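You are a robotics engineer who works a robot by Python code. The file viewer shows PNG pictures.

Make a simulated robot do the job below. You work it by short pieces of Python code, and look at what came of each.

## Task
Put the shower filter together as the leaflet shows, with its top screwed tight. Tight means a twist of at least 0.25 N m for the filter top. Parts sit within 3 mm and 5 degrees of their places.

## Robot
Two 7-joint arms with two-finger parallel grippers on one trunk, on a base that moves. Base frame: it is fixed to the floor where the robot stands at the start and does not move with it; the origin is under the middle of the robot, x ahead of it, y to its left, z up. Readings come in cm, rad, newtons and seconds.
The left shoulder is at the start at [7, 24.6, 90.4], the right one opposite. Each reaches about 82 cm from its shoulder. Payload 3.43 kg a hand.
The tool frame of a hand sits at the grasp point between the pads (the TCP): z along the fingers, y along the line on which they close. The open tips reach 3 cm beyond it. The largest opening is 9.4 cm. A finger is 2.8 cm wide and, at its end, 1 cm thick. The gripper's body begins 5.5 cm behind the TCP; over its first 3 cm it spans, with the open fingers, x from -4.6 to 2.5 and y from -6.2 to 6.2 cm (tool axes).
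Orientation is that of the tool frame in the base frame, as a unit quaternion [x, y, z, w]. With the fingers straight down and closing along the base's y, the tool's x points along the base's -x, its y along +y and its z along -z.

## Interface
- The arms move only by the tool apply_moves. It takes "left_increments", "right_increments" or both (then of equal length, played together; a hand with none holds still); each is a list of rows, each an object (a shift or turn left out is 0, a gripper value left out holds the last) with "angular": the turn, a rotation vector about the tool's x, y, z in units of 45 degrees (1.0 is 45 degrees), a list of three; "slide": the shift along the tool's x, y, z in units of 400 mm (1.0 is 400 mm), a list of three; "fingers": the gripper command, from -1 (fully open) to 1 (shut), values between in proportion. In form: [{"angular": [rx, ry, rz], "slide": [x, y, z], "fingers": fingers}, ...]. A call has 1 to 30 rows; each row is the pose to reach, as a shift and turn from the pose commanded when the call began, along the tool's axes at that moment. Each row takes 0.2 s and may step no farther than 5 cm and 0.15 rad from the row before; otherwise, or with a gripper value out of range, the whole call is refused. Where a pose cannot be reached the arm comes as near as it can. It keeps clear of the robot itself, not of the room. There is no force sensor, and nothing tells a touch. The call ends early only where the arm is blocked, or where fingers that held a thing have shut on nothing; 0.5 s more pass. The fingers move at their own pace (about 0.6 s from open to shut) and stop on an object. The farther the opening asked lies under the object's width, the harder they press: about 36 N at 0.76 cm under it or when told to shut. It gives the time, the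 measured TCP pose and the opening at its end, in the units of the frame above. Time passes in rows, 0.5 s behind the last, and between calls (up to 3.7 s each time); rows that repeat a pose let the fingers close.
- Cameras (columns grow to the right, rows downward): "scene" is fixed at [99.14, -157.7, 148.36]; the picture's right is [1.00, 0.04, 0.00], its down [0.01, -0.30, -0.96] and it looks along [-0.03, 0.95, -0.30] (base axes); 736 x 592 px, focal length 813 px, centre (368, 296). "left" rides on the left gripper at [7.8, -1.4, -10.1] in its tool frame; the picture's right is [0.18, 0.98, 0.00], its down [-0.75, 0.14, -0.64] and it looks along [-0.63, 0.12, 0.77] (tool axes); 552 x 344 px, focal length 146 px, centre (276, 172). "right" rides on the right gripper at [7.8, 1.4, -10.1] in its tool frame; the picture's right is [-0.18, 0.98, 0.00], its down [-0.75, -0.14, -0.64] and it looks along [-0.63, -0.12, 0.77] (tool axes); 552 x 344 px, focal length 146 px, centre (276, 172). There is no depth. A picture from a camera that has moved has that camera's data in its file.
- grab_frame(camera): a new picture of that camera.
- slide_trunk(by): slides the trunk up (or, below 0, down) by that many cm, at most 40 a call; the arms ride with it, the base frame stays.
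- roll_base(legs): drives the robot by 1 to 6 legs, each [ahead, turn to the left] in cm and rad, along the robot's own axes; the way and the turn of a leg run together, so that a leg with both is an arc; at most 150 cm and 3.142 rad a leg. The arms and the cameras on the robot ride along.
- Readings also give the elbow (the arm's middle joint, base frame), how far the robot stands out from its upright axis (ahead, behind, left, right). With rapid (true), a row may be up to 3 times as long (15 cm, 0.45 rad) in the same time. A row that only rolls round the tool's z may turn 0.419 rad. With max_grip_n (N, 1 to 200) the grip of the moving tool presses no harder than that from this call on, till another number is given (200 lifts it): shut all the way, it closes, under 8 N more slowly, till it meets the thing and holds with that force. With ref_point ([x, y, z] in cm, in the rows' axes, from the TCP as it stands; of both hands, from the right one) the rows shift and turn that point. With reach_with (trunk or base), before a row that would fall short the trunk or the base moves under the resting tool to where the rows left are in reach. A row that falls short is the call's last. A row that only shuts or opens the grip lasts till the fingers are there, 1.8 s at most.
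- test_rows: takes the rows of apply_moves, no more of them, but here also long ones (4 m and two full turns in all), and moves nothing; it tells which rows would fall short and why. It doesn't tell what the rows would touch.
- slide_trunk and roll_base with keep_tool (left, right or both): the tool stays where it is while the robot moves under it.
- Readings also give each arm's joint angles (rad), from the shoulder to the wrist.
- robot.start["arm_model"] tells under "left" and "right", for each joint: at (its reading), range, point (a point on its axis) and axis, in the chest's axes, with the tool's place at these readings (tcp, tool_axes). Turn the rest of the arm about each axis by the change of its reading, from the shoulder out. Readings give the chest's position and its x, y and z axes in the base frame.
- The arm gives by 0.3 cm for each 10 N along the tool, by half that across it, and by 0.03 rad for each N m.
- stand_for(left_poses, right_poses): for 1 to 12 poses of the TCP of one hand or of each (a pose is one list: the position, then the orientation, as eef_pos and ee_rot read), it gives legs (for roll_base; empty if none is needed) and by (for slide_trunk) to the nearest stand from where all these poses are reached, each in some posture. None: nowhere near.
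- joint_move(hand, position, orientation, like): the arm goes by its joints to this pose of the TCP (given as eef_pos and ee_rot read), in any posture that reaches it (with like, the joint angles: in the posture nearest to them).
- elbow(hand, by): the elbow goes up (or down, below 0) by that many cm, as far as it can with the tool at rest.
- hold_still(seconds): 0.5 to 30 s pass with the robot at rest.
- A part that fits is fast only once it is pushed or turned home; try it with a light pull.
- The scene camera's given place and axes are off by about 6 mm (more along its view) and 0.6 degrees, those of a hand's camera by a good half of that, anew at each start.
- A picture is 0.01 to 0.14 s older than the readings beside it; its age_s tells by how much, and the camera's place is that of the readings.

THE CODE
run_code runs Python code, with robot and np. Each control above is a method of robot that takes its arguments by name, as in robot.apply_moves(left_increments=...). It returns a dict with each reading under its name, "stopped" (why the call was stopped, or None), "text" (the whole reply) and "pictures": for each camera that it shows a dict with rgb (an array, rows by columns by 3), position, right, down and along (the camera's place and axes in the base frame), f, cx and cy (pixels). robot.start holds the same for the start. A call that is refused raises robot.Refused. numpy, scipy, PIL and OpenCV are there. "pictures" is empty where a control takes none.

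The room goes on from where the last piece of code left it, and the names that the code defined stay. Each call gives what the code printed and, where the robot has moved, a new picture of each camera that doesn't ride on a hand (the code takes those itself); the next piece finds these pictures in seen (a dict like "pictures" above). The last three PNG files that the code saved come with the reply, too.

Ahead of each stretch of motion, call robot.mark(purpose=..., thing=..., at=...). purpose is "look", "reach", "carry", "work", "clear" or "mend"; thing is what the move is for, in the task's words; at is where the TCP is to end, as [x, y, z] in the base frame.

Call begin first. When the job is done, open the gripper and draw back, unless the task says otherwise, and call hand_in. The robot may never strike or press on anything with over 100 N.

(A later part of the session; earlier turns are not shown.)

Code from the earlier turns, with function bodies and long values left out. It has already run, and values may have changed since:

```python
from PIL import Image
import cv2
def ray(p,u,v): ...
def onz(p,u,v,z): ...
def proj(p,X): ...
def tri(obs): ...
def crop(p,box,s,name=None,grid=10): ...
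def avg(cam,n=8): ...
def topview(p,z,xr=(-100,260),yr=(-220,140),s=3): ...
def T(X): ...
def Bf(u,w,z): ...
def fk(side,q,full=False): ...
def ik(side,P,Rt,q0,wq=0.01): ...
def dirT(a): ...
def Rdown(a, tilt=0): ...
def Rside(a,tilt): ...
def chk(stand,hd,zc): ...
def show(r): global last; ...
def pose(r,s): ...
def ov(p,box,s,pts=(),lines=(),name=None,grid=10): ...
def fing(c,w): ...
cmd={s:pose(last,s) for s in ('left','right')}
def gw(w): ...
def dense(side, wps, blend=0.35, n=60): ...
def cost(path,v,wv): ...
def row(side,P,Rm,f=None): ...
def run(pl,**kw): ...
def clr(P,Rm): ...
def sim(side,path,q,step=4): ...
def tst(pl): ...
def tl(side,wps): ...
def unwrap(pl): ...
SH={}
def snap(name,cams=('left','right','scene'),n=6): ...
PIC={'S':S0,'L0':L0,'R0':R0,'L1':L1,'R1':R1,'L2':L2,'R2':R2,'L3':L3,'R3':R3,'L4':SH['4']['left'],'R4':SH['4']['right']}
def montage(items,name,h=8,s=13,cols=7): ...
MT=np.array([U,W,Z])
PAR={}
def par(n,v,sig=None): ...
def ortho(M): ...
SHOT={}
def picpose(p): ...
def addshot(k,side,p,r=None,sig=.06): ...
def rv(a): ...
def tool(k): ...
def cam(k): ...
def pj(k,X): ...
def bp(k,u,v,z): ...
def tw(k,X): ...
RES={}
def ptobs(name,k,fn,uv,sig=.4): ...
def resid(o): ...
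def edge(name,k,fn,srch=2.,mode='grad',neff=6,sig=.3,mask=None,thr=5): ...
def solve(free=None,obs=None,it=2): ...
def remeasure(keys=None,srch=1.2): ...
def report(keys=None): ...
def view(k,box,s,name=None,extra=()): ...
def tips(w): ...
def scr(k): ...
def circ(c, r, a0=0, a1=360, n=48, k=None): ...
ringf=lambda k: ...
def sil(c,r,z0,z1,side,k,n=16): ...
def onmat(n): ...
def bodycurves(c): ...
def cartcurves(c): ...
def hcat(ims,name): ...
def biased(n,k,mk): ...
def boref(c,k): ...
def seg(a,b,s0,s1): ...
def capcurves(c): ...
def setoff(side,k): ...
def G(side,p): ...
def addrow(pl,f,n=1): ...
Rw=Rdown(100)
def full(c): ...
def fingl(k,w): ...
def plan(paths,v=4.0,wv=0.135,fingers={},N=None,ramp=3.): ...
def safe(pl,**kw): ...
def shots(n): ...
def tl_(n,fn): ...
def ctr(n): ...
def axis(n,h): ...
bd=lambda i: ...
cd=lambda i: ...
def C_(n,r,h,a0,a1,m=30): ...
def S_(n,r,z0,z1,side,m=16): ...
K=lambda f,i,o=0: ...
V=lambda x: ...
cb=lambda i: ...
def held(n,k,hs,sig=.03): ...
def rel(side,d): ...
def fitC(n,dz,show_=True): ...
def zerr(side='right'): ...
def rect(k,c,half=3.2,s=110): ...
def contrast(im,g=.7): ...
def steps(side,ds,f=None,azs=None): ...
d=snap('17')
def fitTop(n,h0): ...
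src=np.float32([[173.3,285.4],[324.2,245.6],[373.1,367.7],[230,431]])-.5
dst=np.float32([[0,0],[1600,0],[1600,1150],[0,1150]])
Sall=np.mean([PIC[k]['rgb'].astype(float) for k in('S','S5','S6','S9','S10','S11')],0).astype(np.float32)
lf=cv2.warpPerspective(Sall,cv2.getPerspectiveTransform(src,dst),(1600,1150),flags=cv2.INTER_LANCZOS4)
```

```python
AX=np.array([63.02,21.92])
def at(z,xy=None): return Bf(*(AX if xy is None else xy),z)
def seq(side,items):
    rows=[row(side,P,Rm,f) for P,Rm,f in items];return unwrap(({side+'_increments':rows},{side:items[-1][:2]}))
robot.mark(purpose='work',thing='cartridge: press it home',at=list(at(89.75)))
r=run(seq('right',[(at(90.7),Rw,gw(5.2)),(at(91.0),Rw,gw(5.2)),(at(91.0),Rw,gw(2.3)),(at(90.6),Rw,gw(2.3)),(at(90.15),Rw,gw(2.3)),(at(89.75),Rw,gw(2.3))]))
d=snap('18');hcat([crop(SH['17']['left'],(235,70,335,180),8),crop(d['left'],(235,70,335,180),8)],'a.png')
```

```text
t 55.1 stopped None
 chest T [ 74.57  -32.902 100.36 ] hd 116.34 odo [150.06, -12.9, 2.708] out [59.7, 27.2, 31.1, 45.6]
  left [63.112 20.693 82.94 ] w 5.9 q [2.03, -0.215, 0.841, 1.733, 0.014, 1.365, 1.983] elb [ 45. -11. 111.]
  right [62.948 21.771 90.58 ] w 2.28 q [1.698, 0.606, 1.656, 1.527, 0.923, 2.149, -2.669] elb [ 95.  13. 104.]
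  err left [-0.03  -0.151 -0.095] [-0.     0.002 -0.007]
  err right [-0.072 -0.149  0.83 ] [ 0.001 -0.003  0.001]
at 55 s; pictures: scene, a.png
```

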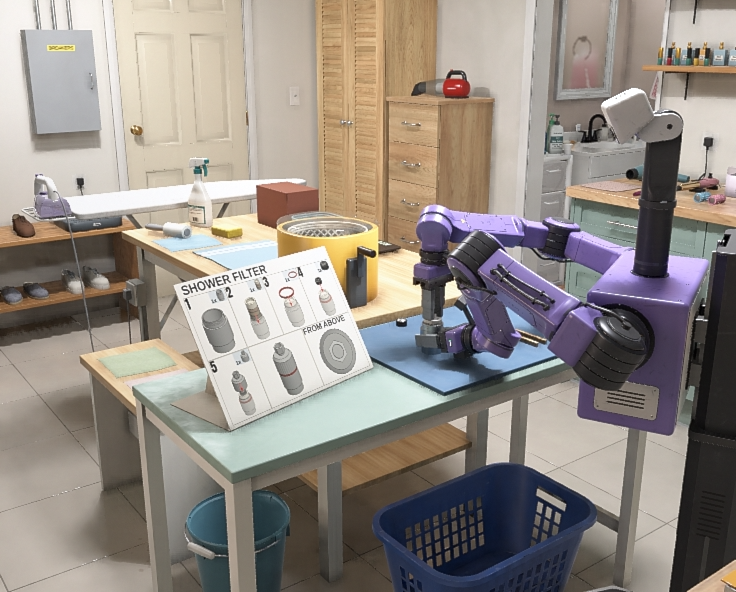

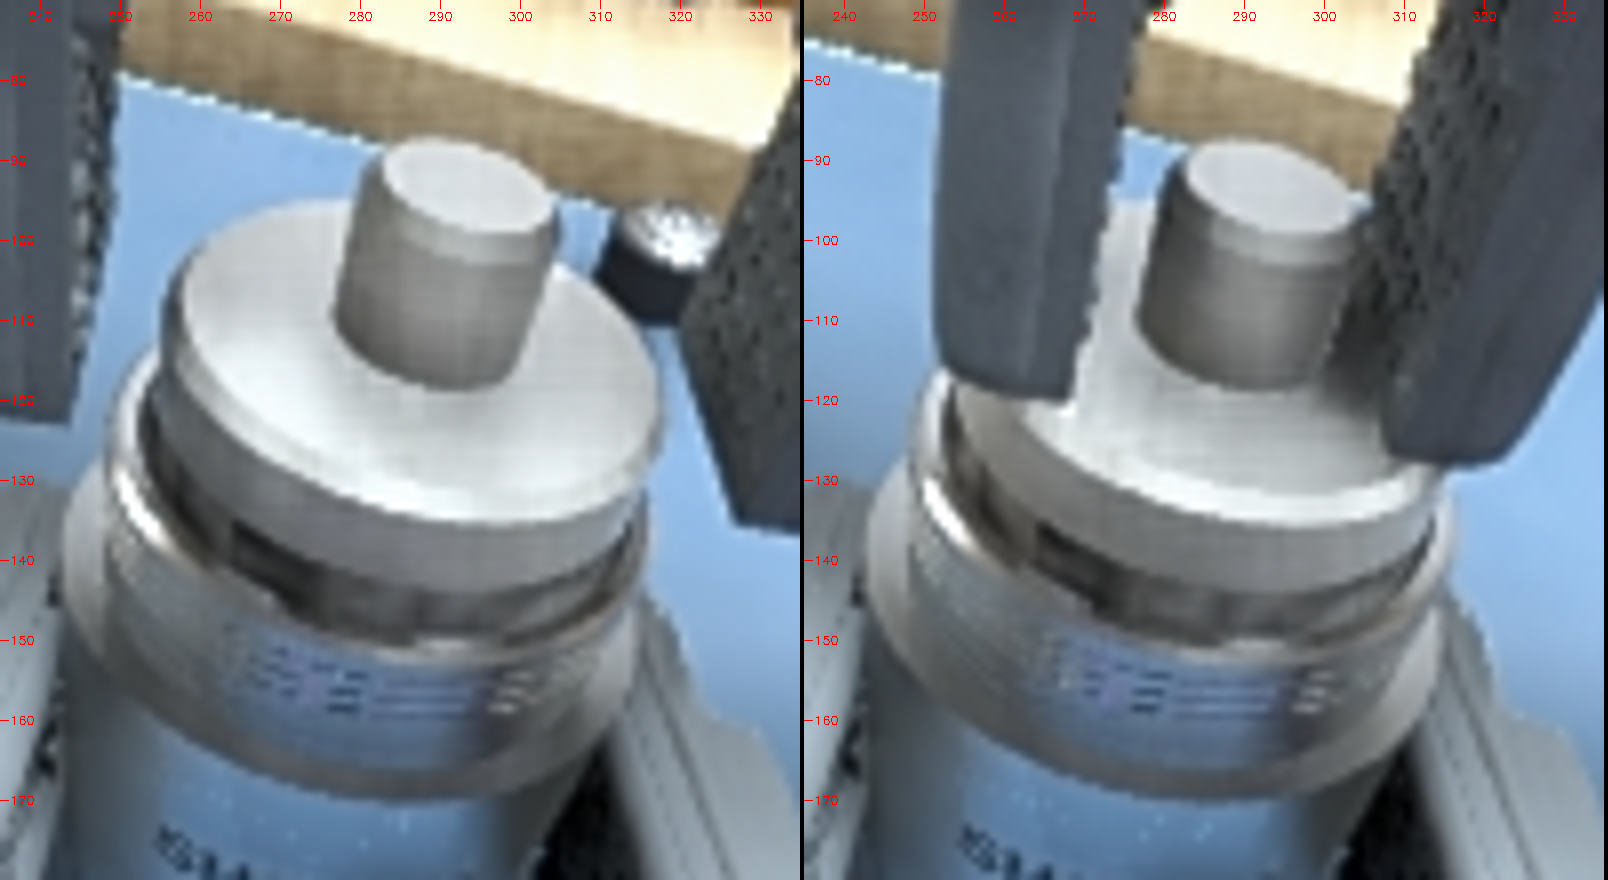

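```python
zm=PAR['zm'][0];Rr_=Rdown(40);pr_=np.array([*PAR['ring'][:2],zm+3.05])
robot.mark(purpose='reach',thing='red ring',at=list(Bf(*pr_)))
path=dense('right',[(at(94),Rw),(Bf(85,31,94),Rdown(70)),(Bf(*(pr_+[-1,-.4,7.5])),Rdown(41)),(Bf(*(pr_+[0,0,2])),Rr_)],blend=.49)
pl=plan({'right':path},v=4.5,fingers={'right':gw(7.2)})
pl[0]['right_increments'][0]['fingers']=gw(2.3);pl[0]['right_increments'][1]['fingers']=gw(2.3)
r=safe(pl)
d=snap('19');shots('19')
edge('ring','R19',ringf,3,'red',mask=lambda e:(e[:,1]<131)|(abs(e[:,0]-277)<28),neff=10)
edge('matback','R19',seg('matBR','matBL',.2,.4),2,neff=4);edge('matright','R19',seg('matFR','matBR',.3,.6),2,neff=3)
sd=solve(it=1);remeasure([k for k in RES if k.endswith('19')]);sd=solve(it=1);report([k for k in RES if k.endswith('19')])
for n in('cam_right','sh_R19','zm','ring'): print(n,PAR[n],sd[n])
print(tool('R19')[0]);view('R19',(215,85,345,185),10,'a.png')
```

```text
{'right_increments': 15} every row is in reach
t 58.6 stopped None
 chest T [ 74.531 -32.999 100.52 ] hd 116.35 odo [150.07, -12.9, 2.708] out [57.5, 27.2, 31.1, 69.7]
  left [63.119 20.687 82.95 ] w 5.9 q [2.033, -0.215, 0.841, 1.737, 0.012, 1.367, 1.981] elb [ 45. -11. 111.]
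  right [109.037  41.281  84.22 ] w 7.19 q [1.649, 1.189, 1.548, 0.864, 0.904, 1.991, -2.794] elb [110.   8. 101.]
  err left [-0.022 -0.157 -0.085] [-0.002  0.004 -0.003]
  err right [ 0.047 -0.057  0.095] [ 0.     0.    -0.002]
ring@R19 n48 m0.04 s0.11; matback@R19 n27 m0.10 s0.13; matright@R19 n37 m-0.09 s0.16; 
cam_right [-0.138 -0.131  0.502  0.005  0.002 -0.003] [0.042 0.018 0.055 0.001 0.001 0.001]
sh_R19 [-0.     0.021 -0.044 -0.    -0.001  0.001] [0.043 0.043 0.044 0.001 0.001 0.001]
zm [79.096] [0.063]
ring [108.984  41.283   2.725] [0.054 0.052 0.012]
[109.005  41.358  84.227]
at 59 s; pictures: scene, a.png
```

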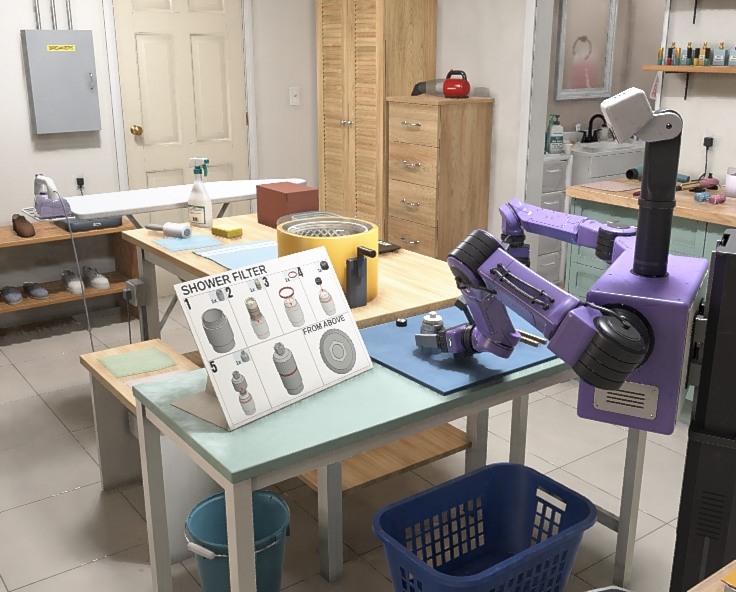

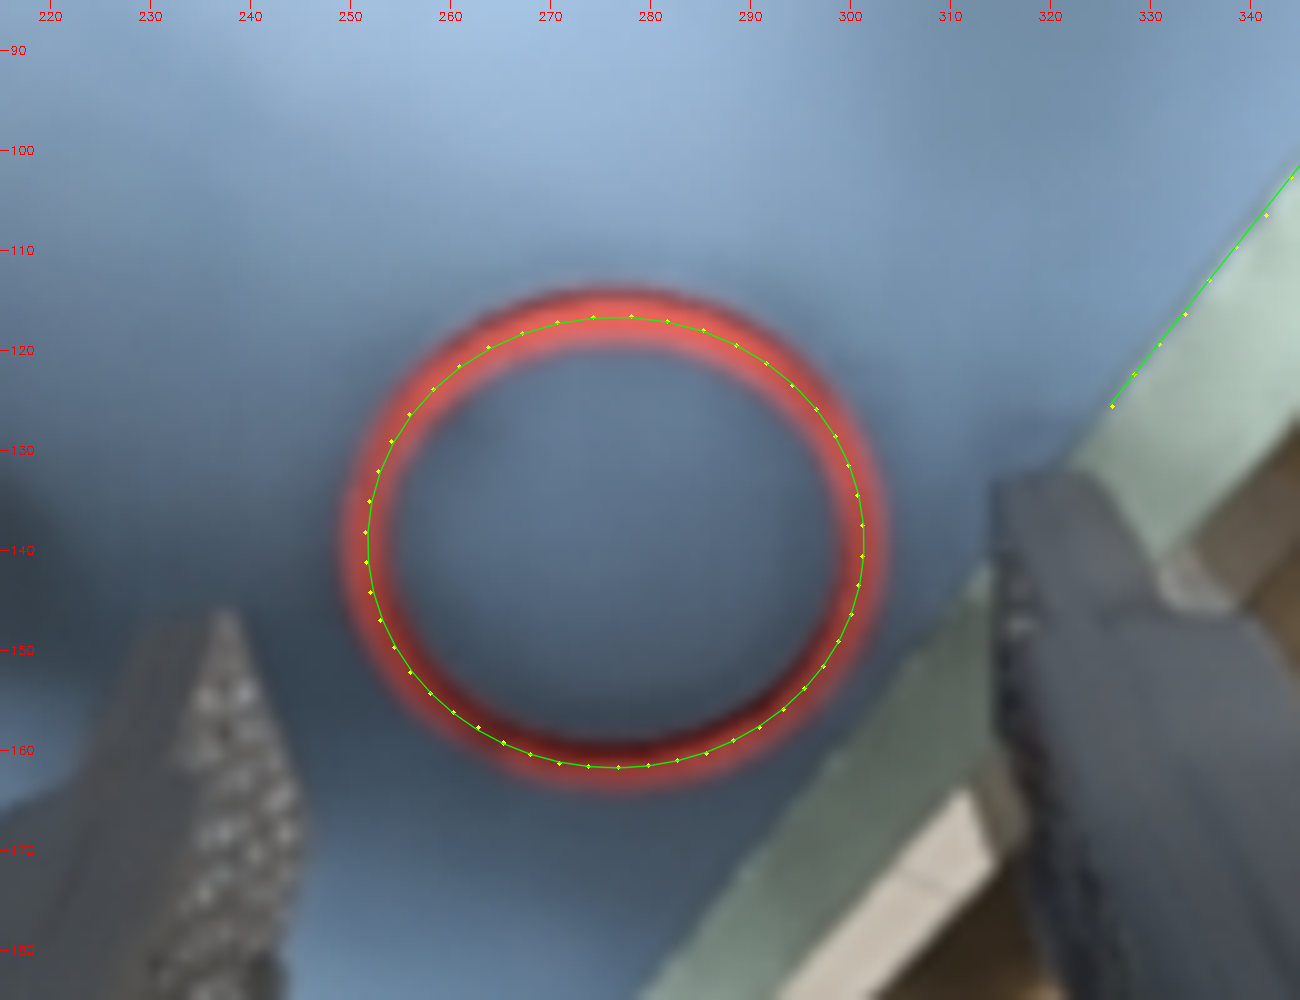

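```python
Pr=Bf(108.97,41.28,82.03)
pl=plan({'right':dense('right',[(Pr,Rr_)])},v=.9,fingers={'right':gw(6.8)},ramp=1.6)
addrow(pl,{'right':gw(6.8)});addrow(pl,{'right':1})
r=run(pl,max_grip_n=8)
d=snap('20',('right',));crop(d['right'],(225,105,330,190),12,'a.png')
```

```text
t 60.9 stopped None
 chest T [ 74.52  -33.029 100.52 ] hd 116.34 odo [150.06, -12.9, 2.708] out [57.5, 27.2, 31.1, 69.6]
  left [63.127 20.681 82.95 ] w 5.9 q [2.032, -0.215, 0.841, 1.735, 0.012, 1.367, 1.981] elb [ 45. -11. 111.]
  right [108.842  41.309  82.25 ] w 5.71 q [1.597, 1.196, 1.555, 0.878, 0.948, 1.929, -2.752] elb [111.   8. 101.]
  err left [-0.015 -0.163 -0.085] [-0.002  0.005 -0.004]
  err right [-0.128  0.029  0.22 ] [ 0.     0.    -0.002]
at 61 s; pictures: scene, a.png
```

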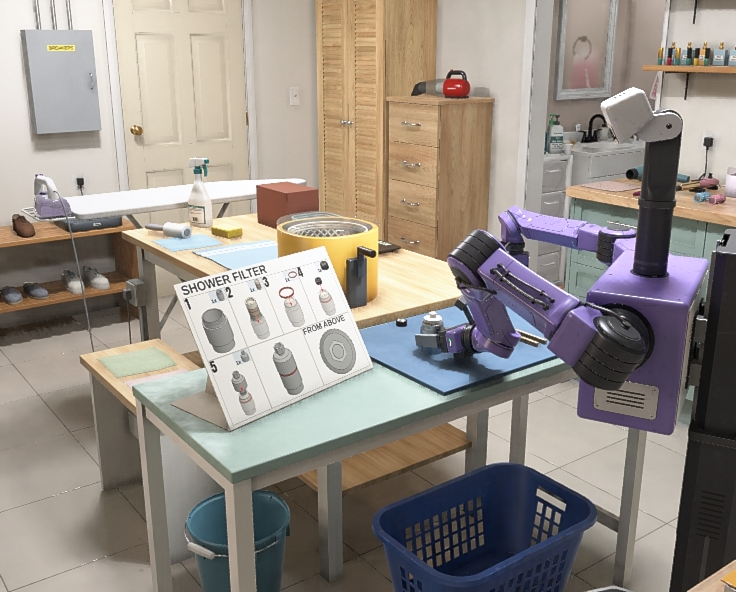

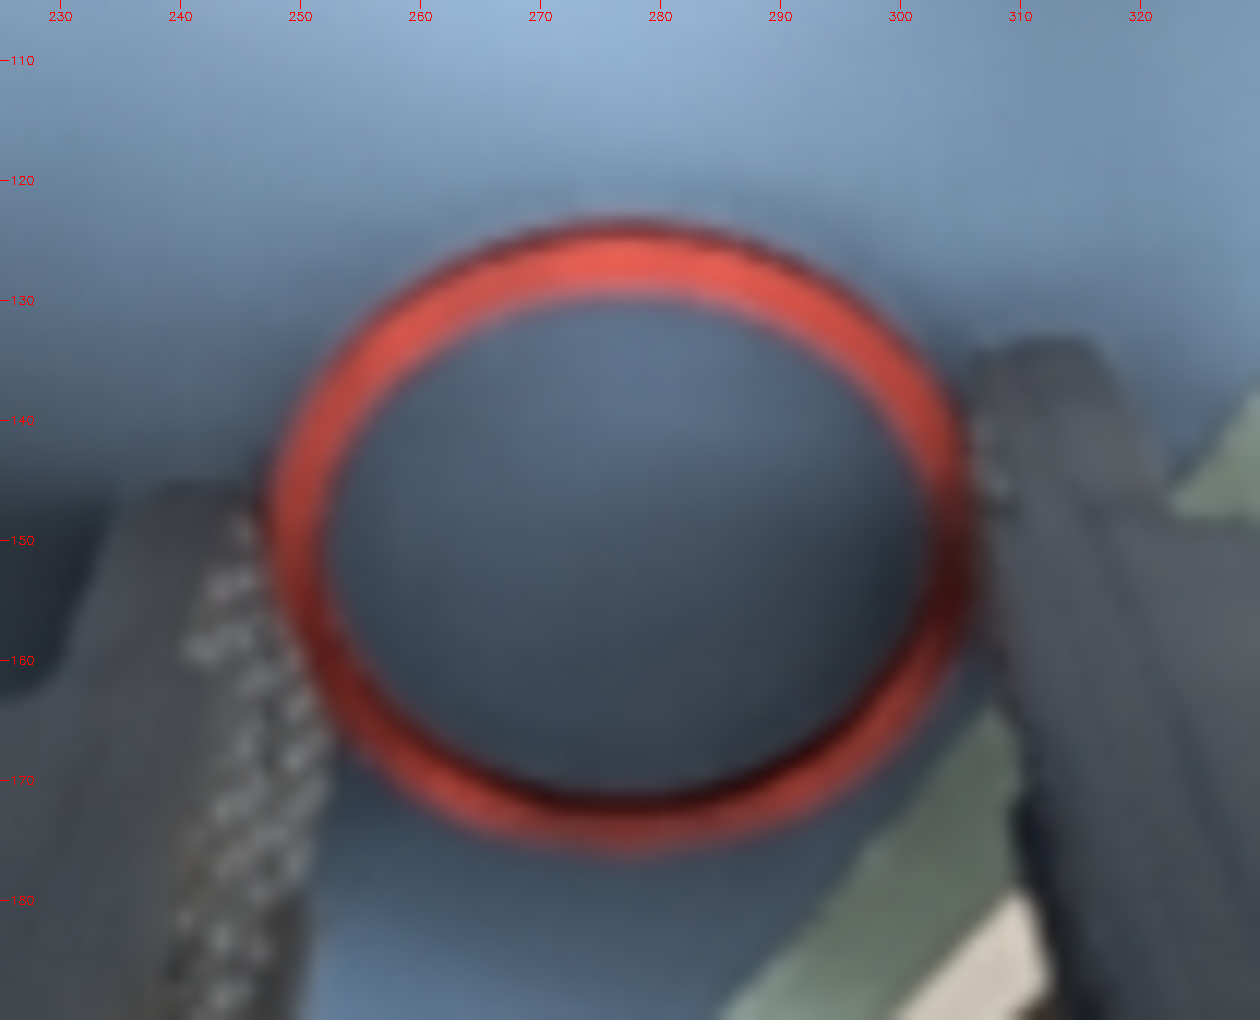

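```python
robot.mark(purpose='carry',thing='red ring onto the neck of the filter body',at=list(at(88.1)))
r=run(plan({'right':dense('right',[(rel('right',[0,0,.7]),Rr_),(rel('right',[-.3,-.4,2.2]),Rr_)])},v=1.2,fingers={'right':1},ramp=2))
d=snap('21',('right',));hcat([crop(SH['20']['right'],(235,110,320,190),9),crop(d['right'],(235,110,320,190),9)],'a.png')
```

```text
t 62.0 stopped None
 chest T [ 74.537 -32.991 100.52 ] hd 116.35 odo [150.06, -12.9, 2.708] out [57.5, 27.2, 31.1, 69.2]
  left [63.134 20.689 82.95 ] w 5.9 q [2.033, -0.215, 0.841, 1.737, 0.012, 1.367, 1.981] elb [ 45. -11. 111.]
  right [108.625  40.893  84.28 ] w 5.71 q [1.656, 1.21, 1.538, 0.911, 0.909, 1.99, -2.766] elb [111.   8. 102.]
  err left [-0.008 -0.156 -0.085] [-0.001  0.003 -0.002]
  err right [-0.045  0.013  0.05 ] [ 0.     0.    -0.002]
at 62 s; pictures: scene, a.png
```

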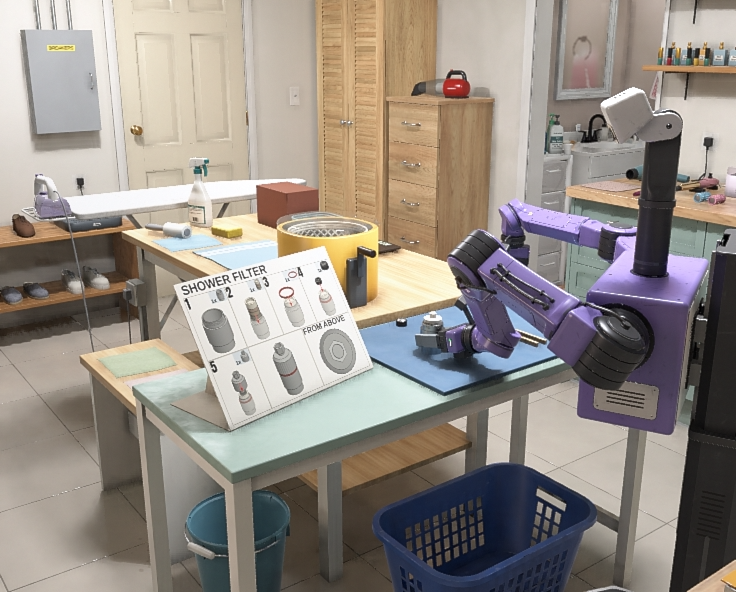

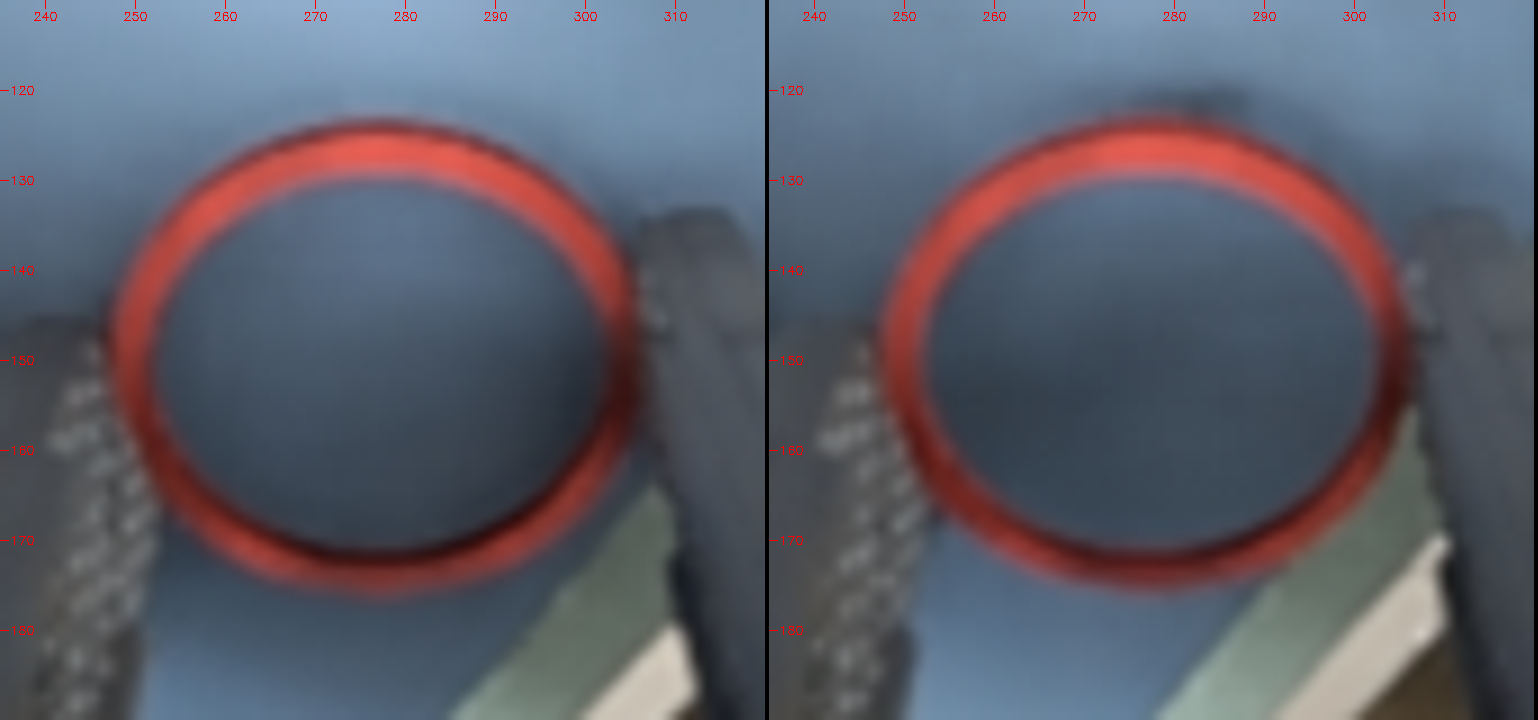

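```python
shots('21')
par('G',np.r_[tw('R21',[0,0,2.9])[0],0,0],[.5,.5,.1,.01,.01])
gf=lambda n:tl_(n,lambda k:circ(PAR[n][:3],PAR['ring'][2]))
edge('G','R21',gf('G'),3,'red',neff=10);solve(['G'],['G@R21'],1);remeasure(['G@R21']);solve(['G'],['G@R21']);report(['G@R21'])
P,Rt=tool('R21');gT=Rt.T@(PAR['G'][:3]-P);print('ring in tool',gT,PAR['G'][3:])
xy=AX-(MT@Rw@np.r_[gT[0],0,0])[:2];print(xy)
path=dense('right',[(Bf(100,37.5,91),Rdown(50)),(Bf(80,29,94),Rdown(78)),(at(94,xy),Rw),(at(92.2,xy),Rw)],blend=.6)
pl=plan({'right':path},v=3.8,fingers={'right':1},ramp=4)
for z in(91.6,90.9,90.2,89.75): pl[0]['right_increments'].append(row('right',at(z,xy),Rw,1))
pl[1]['right']=(at(89.75,xy),Rw)
r=safe(pl)
d=snap('22');hcat([crop(d['left'],(220,60,350,190),7),crop(d['right'],(235,100,320,190),9)],'a.png');crop(d['scene'],(410,290,460,350),14,'b.png')
```

```text
G@R21 n48 m-0.00 s0.17; 
ring in tool [-0.093 -0.012  2.914] [ 0.001 -0.002]
[63.036 21.828]
{'right_increments': 21} every row is in reach
t 66.5 stopped None
 chest T [ 74.514 -32.844 100.26 ] hd 116.35 odo [150.06, -12.9, 2.708] out [59.9, 27.2, 31.1, 45.8]
  left [63.134 20.689 82.95 ] w 5.9 q [2.035, -0.213, 0.843, 1.738, 0.014, 1.367, 1.981] elb [ 45. -11. 111.]
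  right [63.117 21.854 89.85 ] w 5.71 q [1.676, 0.609, 1.67, 1.531, 0.906, 2.154, -2.669] elb [ 95.  13. 103.]
  err left [-0.008 -0.156 -0.085] [-0.003  0.002 -0.003]
  err right [0.08  0.026 0.1  ] [-0.     0.004  0.001]
at 67 s; pictures: scene, a.png, b.png
```

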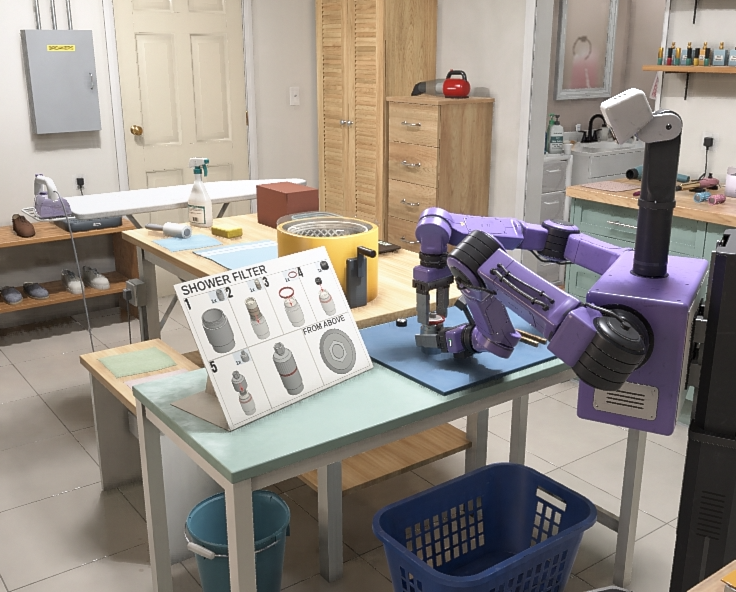

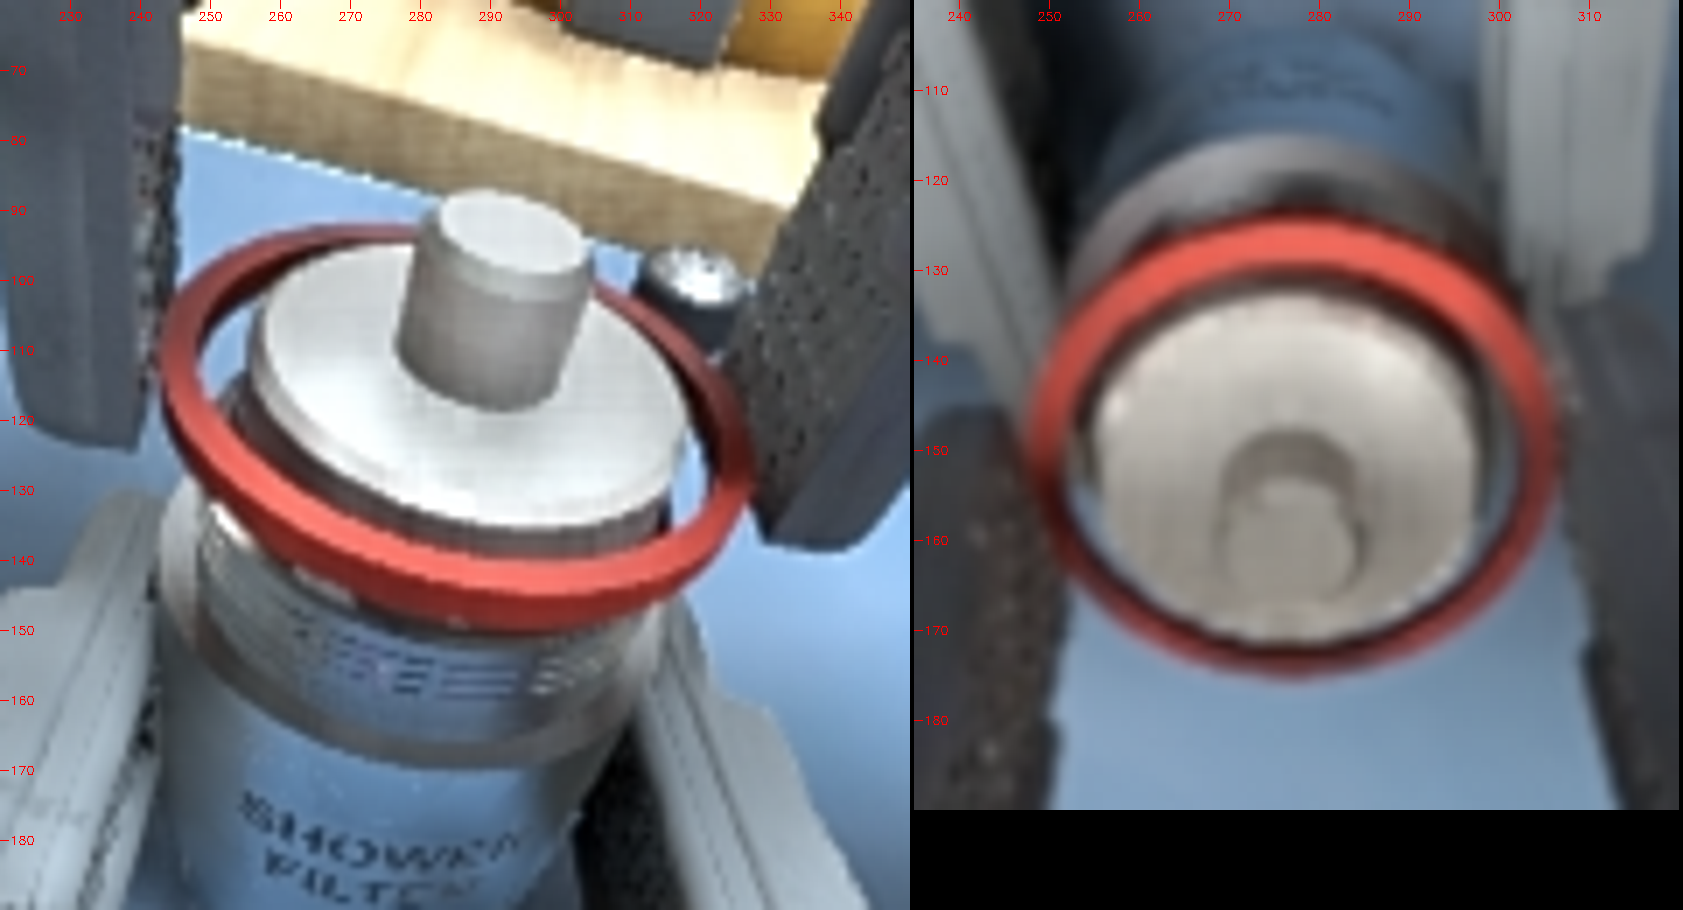

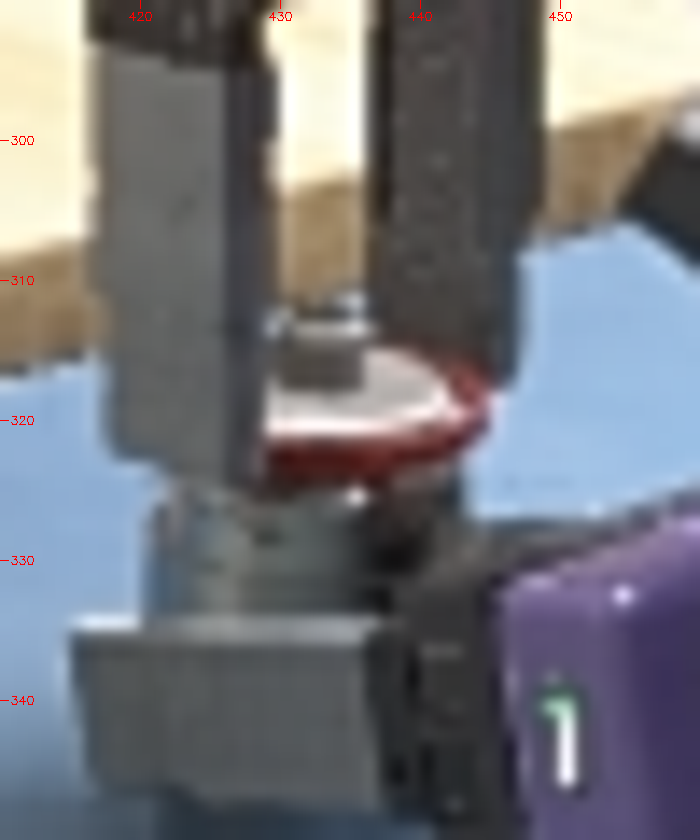

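```python
par('gd',[2.53,2.92,.35],.1);gd=lambda i:PAR['gd'][i];sp=lambda i:PAR['sp'][i];par('neck',2.48,.1)
def ref(n,spig=True,sh=True):
    shots(n);L,Rr='L'+n,'R'+n;Bn='B'+n
    par(Bn,PAR['B17'],[.1,.1,.02,.005,.005]);PAR['sh_'+L]=np.r_[tool('L17')[0]-SHOT[L][1],PAR['sh_L17'][3:]]
    if sh: edge('Bsh',L,C_(Bn,K(bd,2),K(bd,5),-75,75),2);edge('Bsh',Rr,C_(Bn,K(bd,2),K(bd,5),-55,55),2)
    if spig:
        Cn='C'+n;par(Cn,PAR['C17'],[.1,.1,.02,.005,.005])
        edge('spb',L,C_(Cn,K(sp,0),V(0),-80,80),2,neff=4);edge('spb',Rr,C_(Cn,K(sp,0),V(0),-80,80),2,neff=4)
    return L,Rr,Bn,[Bn,'sh_'+L,'sh_'+Rr]+(['C'+n] if spig else [])
def finish(n,fr,boxL=(230,70,345,180),boxR=(235,105,320,185)):
    L,Rr='L'+n,'R'+n;keys=[k for k in RES if k.split('@')[1] in(L,Rr,'S'+n)]
    solve(fr,keys,1);remeasure(keys,1.3);sd=solve(fr,keys);report(keys)
    hcat([view(L,boxL,7),view(Rr,boxR,9)],'a.png')
    for k in keys: del RES[k]
    return sd
def fitG(n,free=()):
    L,Rr,Bn,fr=ref(n);Gn='G'+n
    par(Gn,np.r_[tw(Rr,gT+[0,0,.17])[0],0,0],[.3,.3,.15,.02,.05])
    for k in(L,Rr):
        edge('ob',k,C_(Gn,K(gd,1),V(0),-65,65),2);edge('it',k,C_(Gn,K(gd,0),K(gd,2),-65,65),1.5)
    edge('ot1',L,C_(Gn,K(gd,1),K(gd,2),85,140),2,neff=3);edge('ot2',L,C_(Gn,K(gd,1),K(gd,2),195,275),2,neff=3);edge('ot',Rr,C_(Gn,K(gd,1),K(gd,2),100,260),2)
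    edge('nL',L,S_(Bn,lambda:PAR['neck'][0],6.0,6.7,-1),1.5,neff=2);edge('nR',L,S_(Bn,lambda:PAR['neck'][0],5.95,6.3,1),1.5,neff=1)
    finish(n,fr+[Gn]+list(free))
    print('ring bottom - mouth',axis(Gn,0)-axis(Bn,bd(4)),'tilt',PAR[Gn][3:],'gd',PAR['gd'],'neck',PAR['neck'],'cart',PAR['C'+n][:3]-axis(Bn,bd(4)),'tcp',tool(Rr)[0])
fitG('22',['gd','neck'])
```

```text
Bsh@L22 n29 m-0.02 s0.45; Bsh@R22 n29 m0.10 s0.27; spb@L22 n30 m0.00 s0.22; spb@R22 n30 m0.06 s0.09; ob@L22 n29 m0.10 s0.41; it@L22 n30 m-0.05 s0.18; ob@R22 n30 m-0.38 s0.44; it@R22 n30 m0.04 s0.27; ot1@L22 n30 m0.16 s0.35; ot2@L22 n30 m0.02 s0.26; ot@R22 n30 m-0.15 s0.17; nL@L22 n14 m-0.02 s0.42; nR@L22 n16 m-0.08 s0.16; 
ring bottom - mouth [-0.038  0.148  0.431] tilt [-0.003  0.007] gd [2.547 2.848 0.458] neck [2.467] cart [0.004 0.053 1.1  ] tcp [62.965 21.904 89.898]
at 67 s; pictures: a.png
```

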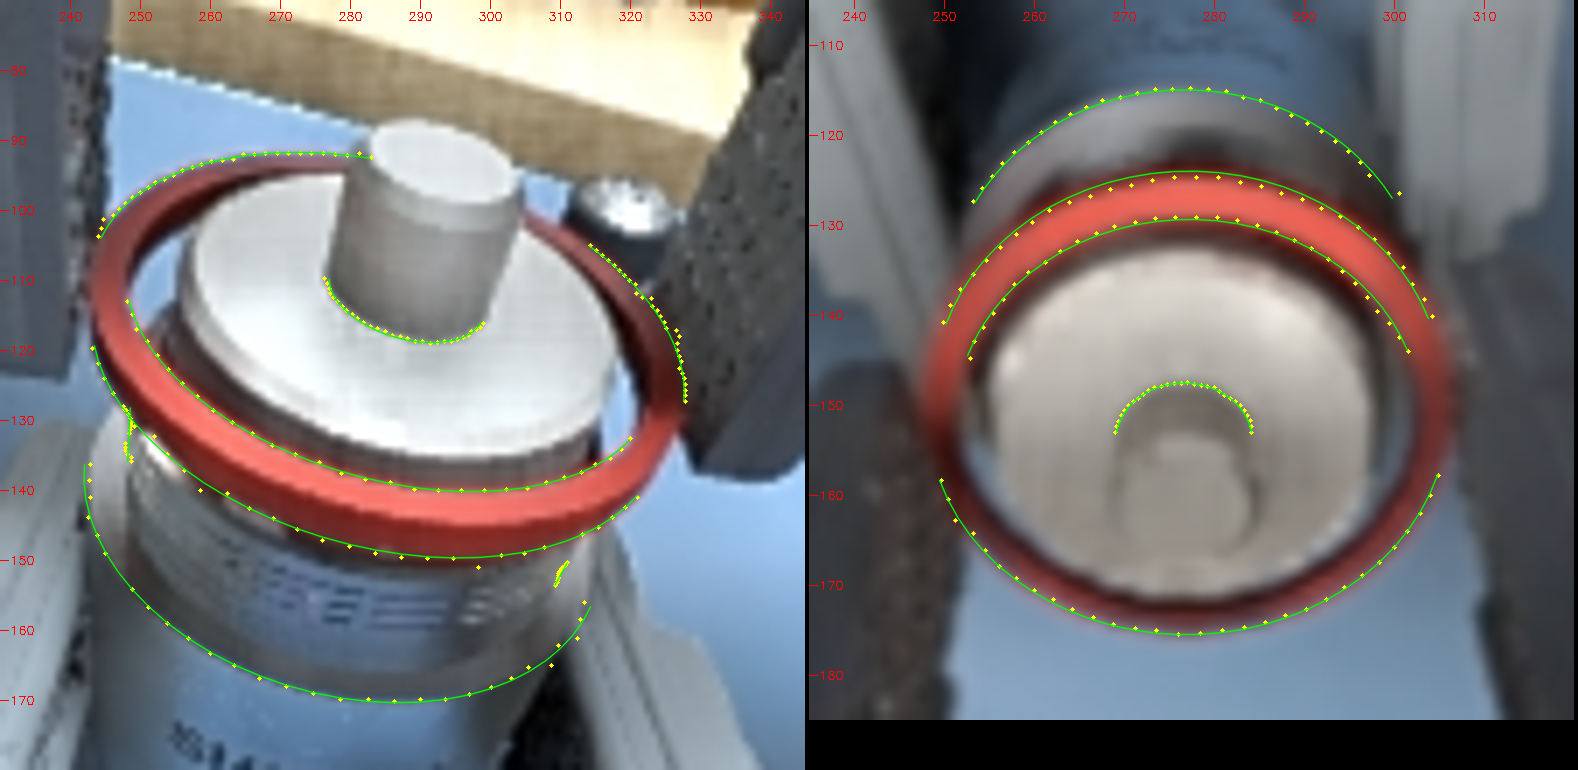

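```python
r=run(steps('right',[(.03,-.08,-.15),(.04,-.12,-.32)],1))
d=snap('23');fitG('23')
```

```text
t 67.3 stopped None
 chest T [ 74.522 -32.851 100.26 ] hd 116.35 odo [150.06, -12.9, 2.708] out [59.7, 27.2, 31.1, 45.9]
  left [63.134 20.689 82.95 ] w 5.9 q [2.035, -0.213, 0.843, 1.738, 0.014, 1.367, 1.981] elb [ 45. -11. 111.]
  right [63.178 21.69  89.48 ] w 5.71 q [1.667, 0.614, 1.672, 1.543, 0.904, 2.147, -2.66] elb [ 95.  13. 103.]
  err left [-0.008 -0.156 -0.085] [ 0.     0.004 -0.003]
  err right [ 0.102 -0.018  0.05 ] [-0.     0.004  0.001]
Bsh@L23 n27 m0.02 s0.43; Bsh@R23 n28 m0.00 s0.32; spb@L23 n30 m-0.02 s0.23; spb@R23 n30 m0.11 s0.19; ob@L23 n30 m0.13 s0.26; it@L23 n29 m-0.01 s0.51; ob@R23 n30 m-0.10 s0.46; it@R23 n30 m-0.02 s0.27; ot1@L23 n26 m0.03 s0.62; ot2@L23 n26 m-0.04 s0.65; ot@R23 n29 m-0.11 s0.18; nL@L23 n8 m-0.47 s0.66; nR@L23 n11 m0.09 s0.54; 
ring bottom - mouth [-0.029  0.013  0.066] tilt [-0.003 -0.001] gd [2.547 2.848 0.458] neck [2.467] cart [-0.014  0.05   1.098] tcp [63.013 21.709 89.574]
at 67 s; pictures: scene, a.png
```

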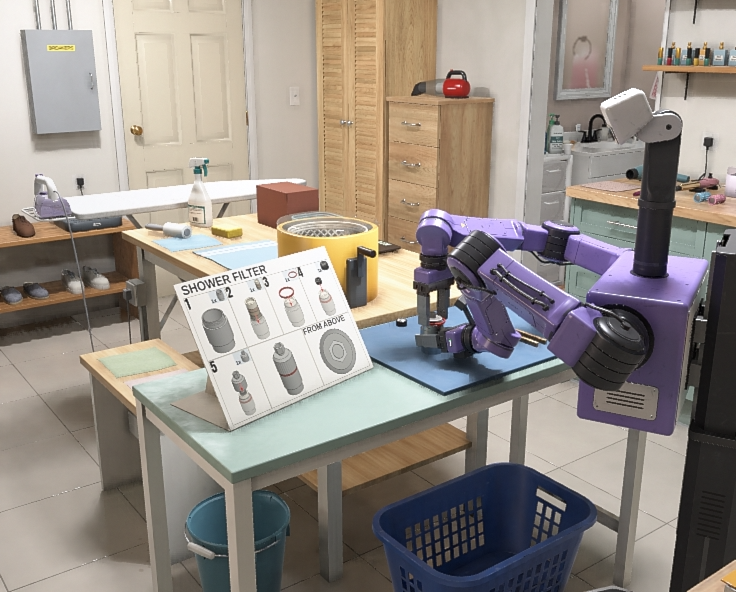

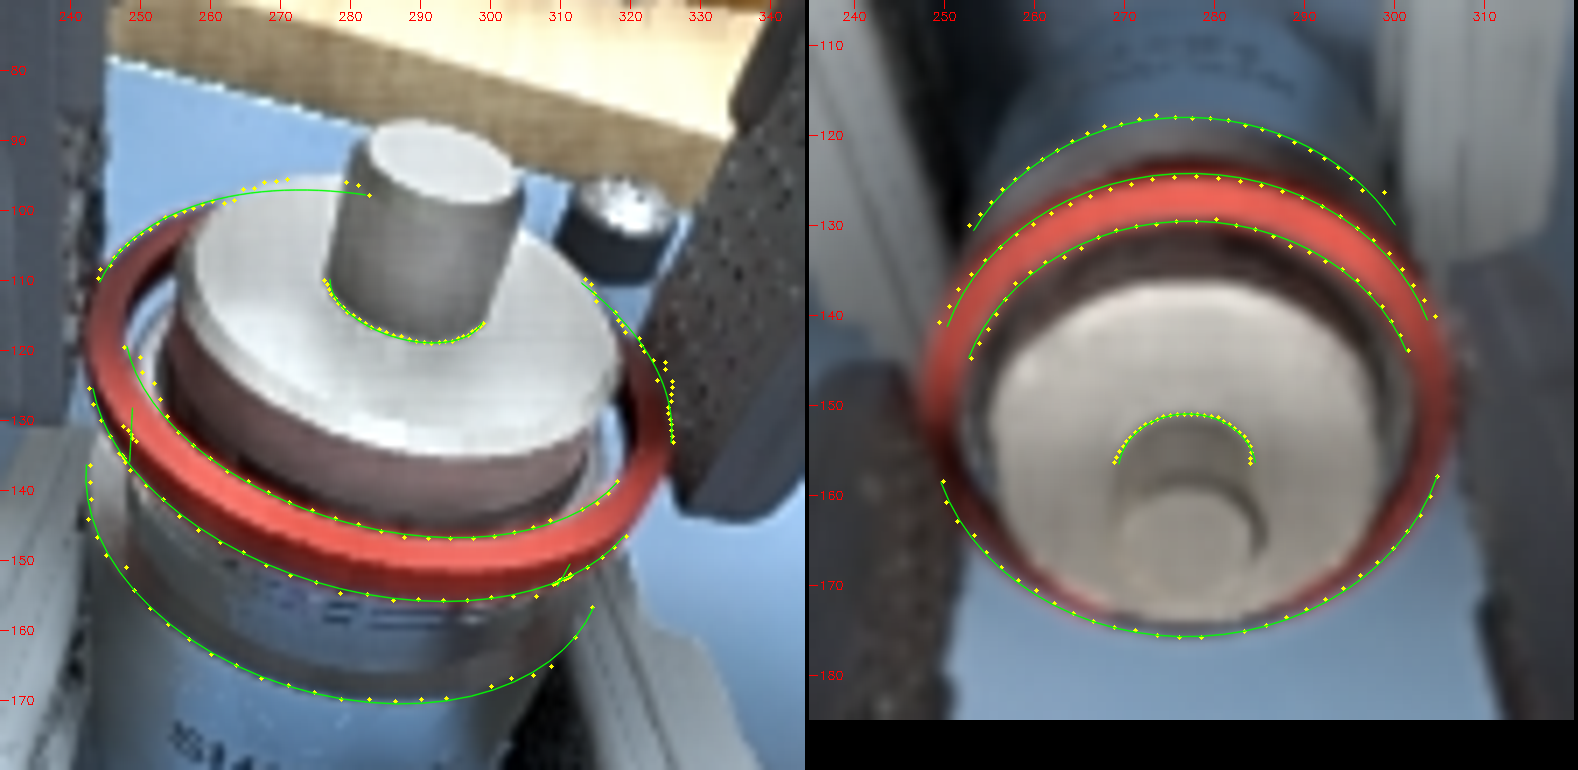

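```python
def nearedge(n):
    im=SH[n]['right']['rgb'].astype(float)[112:140,272:282];c=np.clip(im[...,0]-im[...,1]-20,0,None).mean(1);return (c*np.arange(112,140)).sum()/c.sum()
r=run(steps('right',[(.01,0,-.15),(.02,0,-.3),(.03,0,-.48)],1))
d=snap('24');print(nearedge('23'),nearedge('24'))
if abs(nearedge('23')-nearedge('24'))<.5 and zerr()<.22:
    r=run(steps('right',[(0,0,-.3),(0,0,-.6),(0,0,-.85),(0,0,-.93)],1));d=snap('25');print(nearedge('25'))
hcat([crop(d['left'],(220,70,350,190),7),crop(d['right'],(235,100,320,190),9)],'a.png')
```

```text
t 68.2 stopped None
 chest T [ 74.52  -32.837 100.27 ] hd 116.34 odo [150.06, -12.9, 2.708] out [59.6, 27.2, 31.1, 46.0]
  left [63.135 20.675 82.95 ] w 5.9 q [2.035, -0.215, 0.843, 1.738, 0.012, 1.368, 1.981] elb [ 45. -11. 111.]
  right [62.995 21.733 89.07 ] w 5.71 q [1.658, 0.616, 1.67, 1.552, 0.901, 2.136, -2.651] elb [ 95.  13. 103.]
  err left [-0.007 -0.17  -0.085] [-0.001  0.004 -0.004]
  err right [-0.111  0.025  0.12 ] [-0.001 -0.002 -0.001]
126.39895561357702 125.60564790706988
at 68 s; pictures: scene, a.png
```

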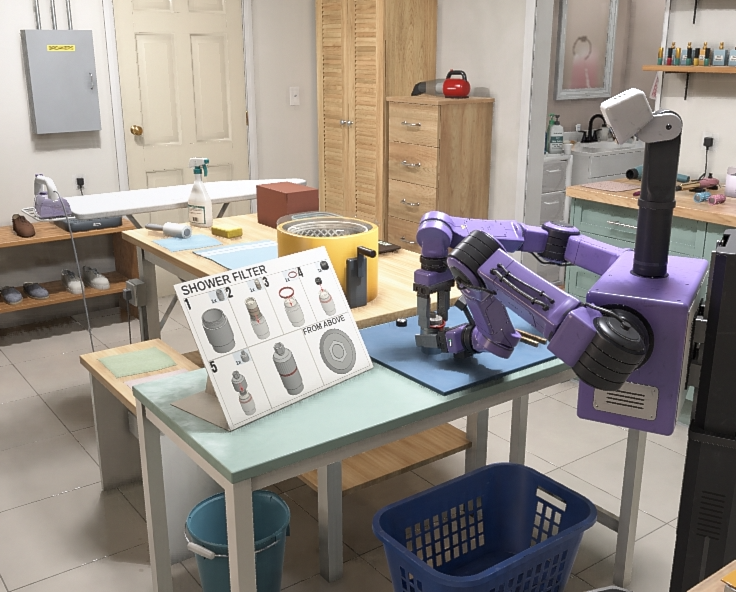

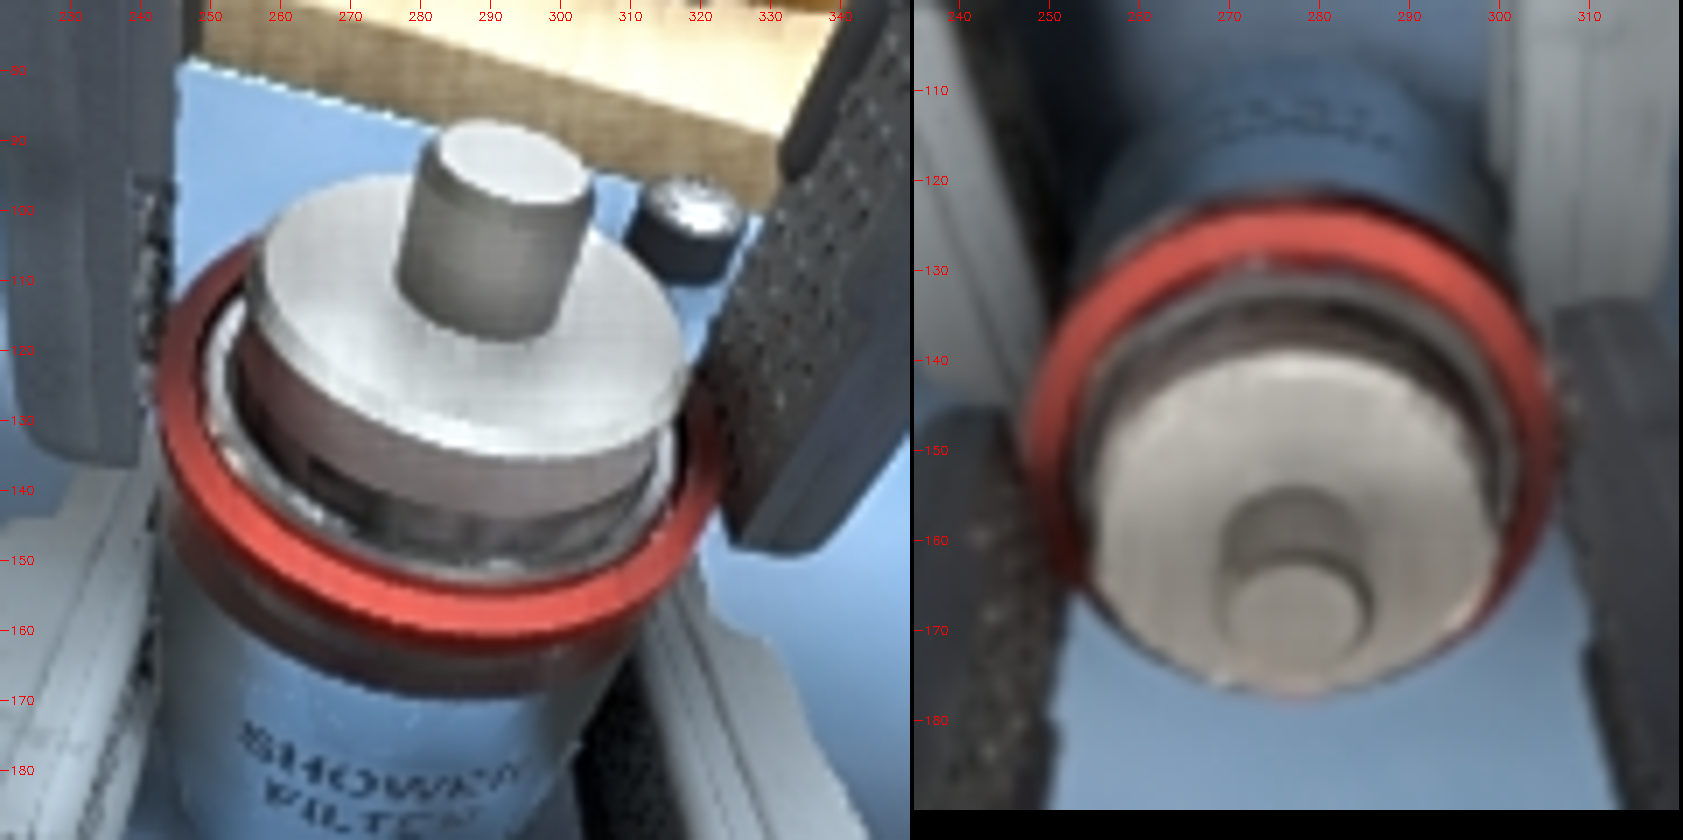

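```python
def fitG(n,tilt0=0,g0=None):
    L,Rr,Bn,fr=ref(n,sh=False);Gn='G'+n
    par(Gn,np.r_[tw(Rr,gT+[0,0,.17])[0] if g0 is None else g0,0,tilt0],[.3,.3,.15,.05,.1])
    for k in(L,Rr): edge('it',k,C_(Gn,K(gd,0),K(gd,2),-85,85),1.8);edge('otn',k,C_(Gn,K(gd,1),K(gd,2),-50,50),1.5,neff=3)
    edge('ot1',L,C_(Gn,K(gd,1),K(gd,2),60,100),2,neff=3);edge('ot2',L,C_(Gn,K(gd,1),K(gd,2),230,290),2,neff=3)
    finish(n,fr+[Gn])
    print('ring bottom - mouth',axis(Gn,0)-axis(Bn,bd(4)),'tilt',PAR[Gn][3:],'cart',PAR['C'+n][:3]-axis(Bn,bd(4)),'tcp',tool(Rr)[0])
fitG('24',.07);hcat([crop(SH[n]['scene'],(412,300,452,345),16) for n in('23','24')],'b.png')
```

```text
spb@L24 n30 m-0.02 s0.28; spb@R24 n30 m0.08 s0.18; it@L24 n20 m-0.14 s0.64; otn@L24 n21 m-0.24 s0.53; it@R24 n17 m-0.28 s0.83; otn@R24 n28 m0.08 s0.67; ot1@L24 n15 m0.30 s0.47; ot2@L24 n27 m0.11 s0.68; 
ring bottom - mouth [-0.003 -0.014 -0.251] tilt [0.006 0.032] cart [-0.015 -0.026  1.097] tcp [62.957 21.698 89.104]
at 68 s; pictures: a.png, b.png
```

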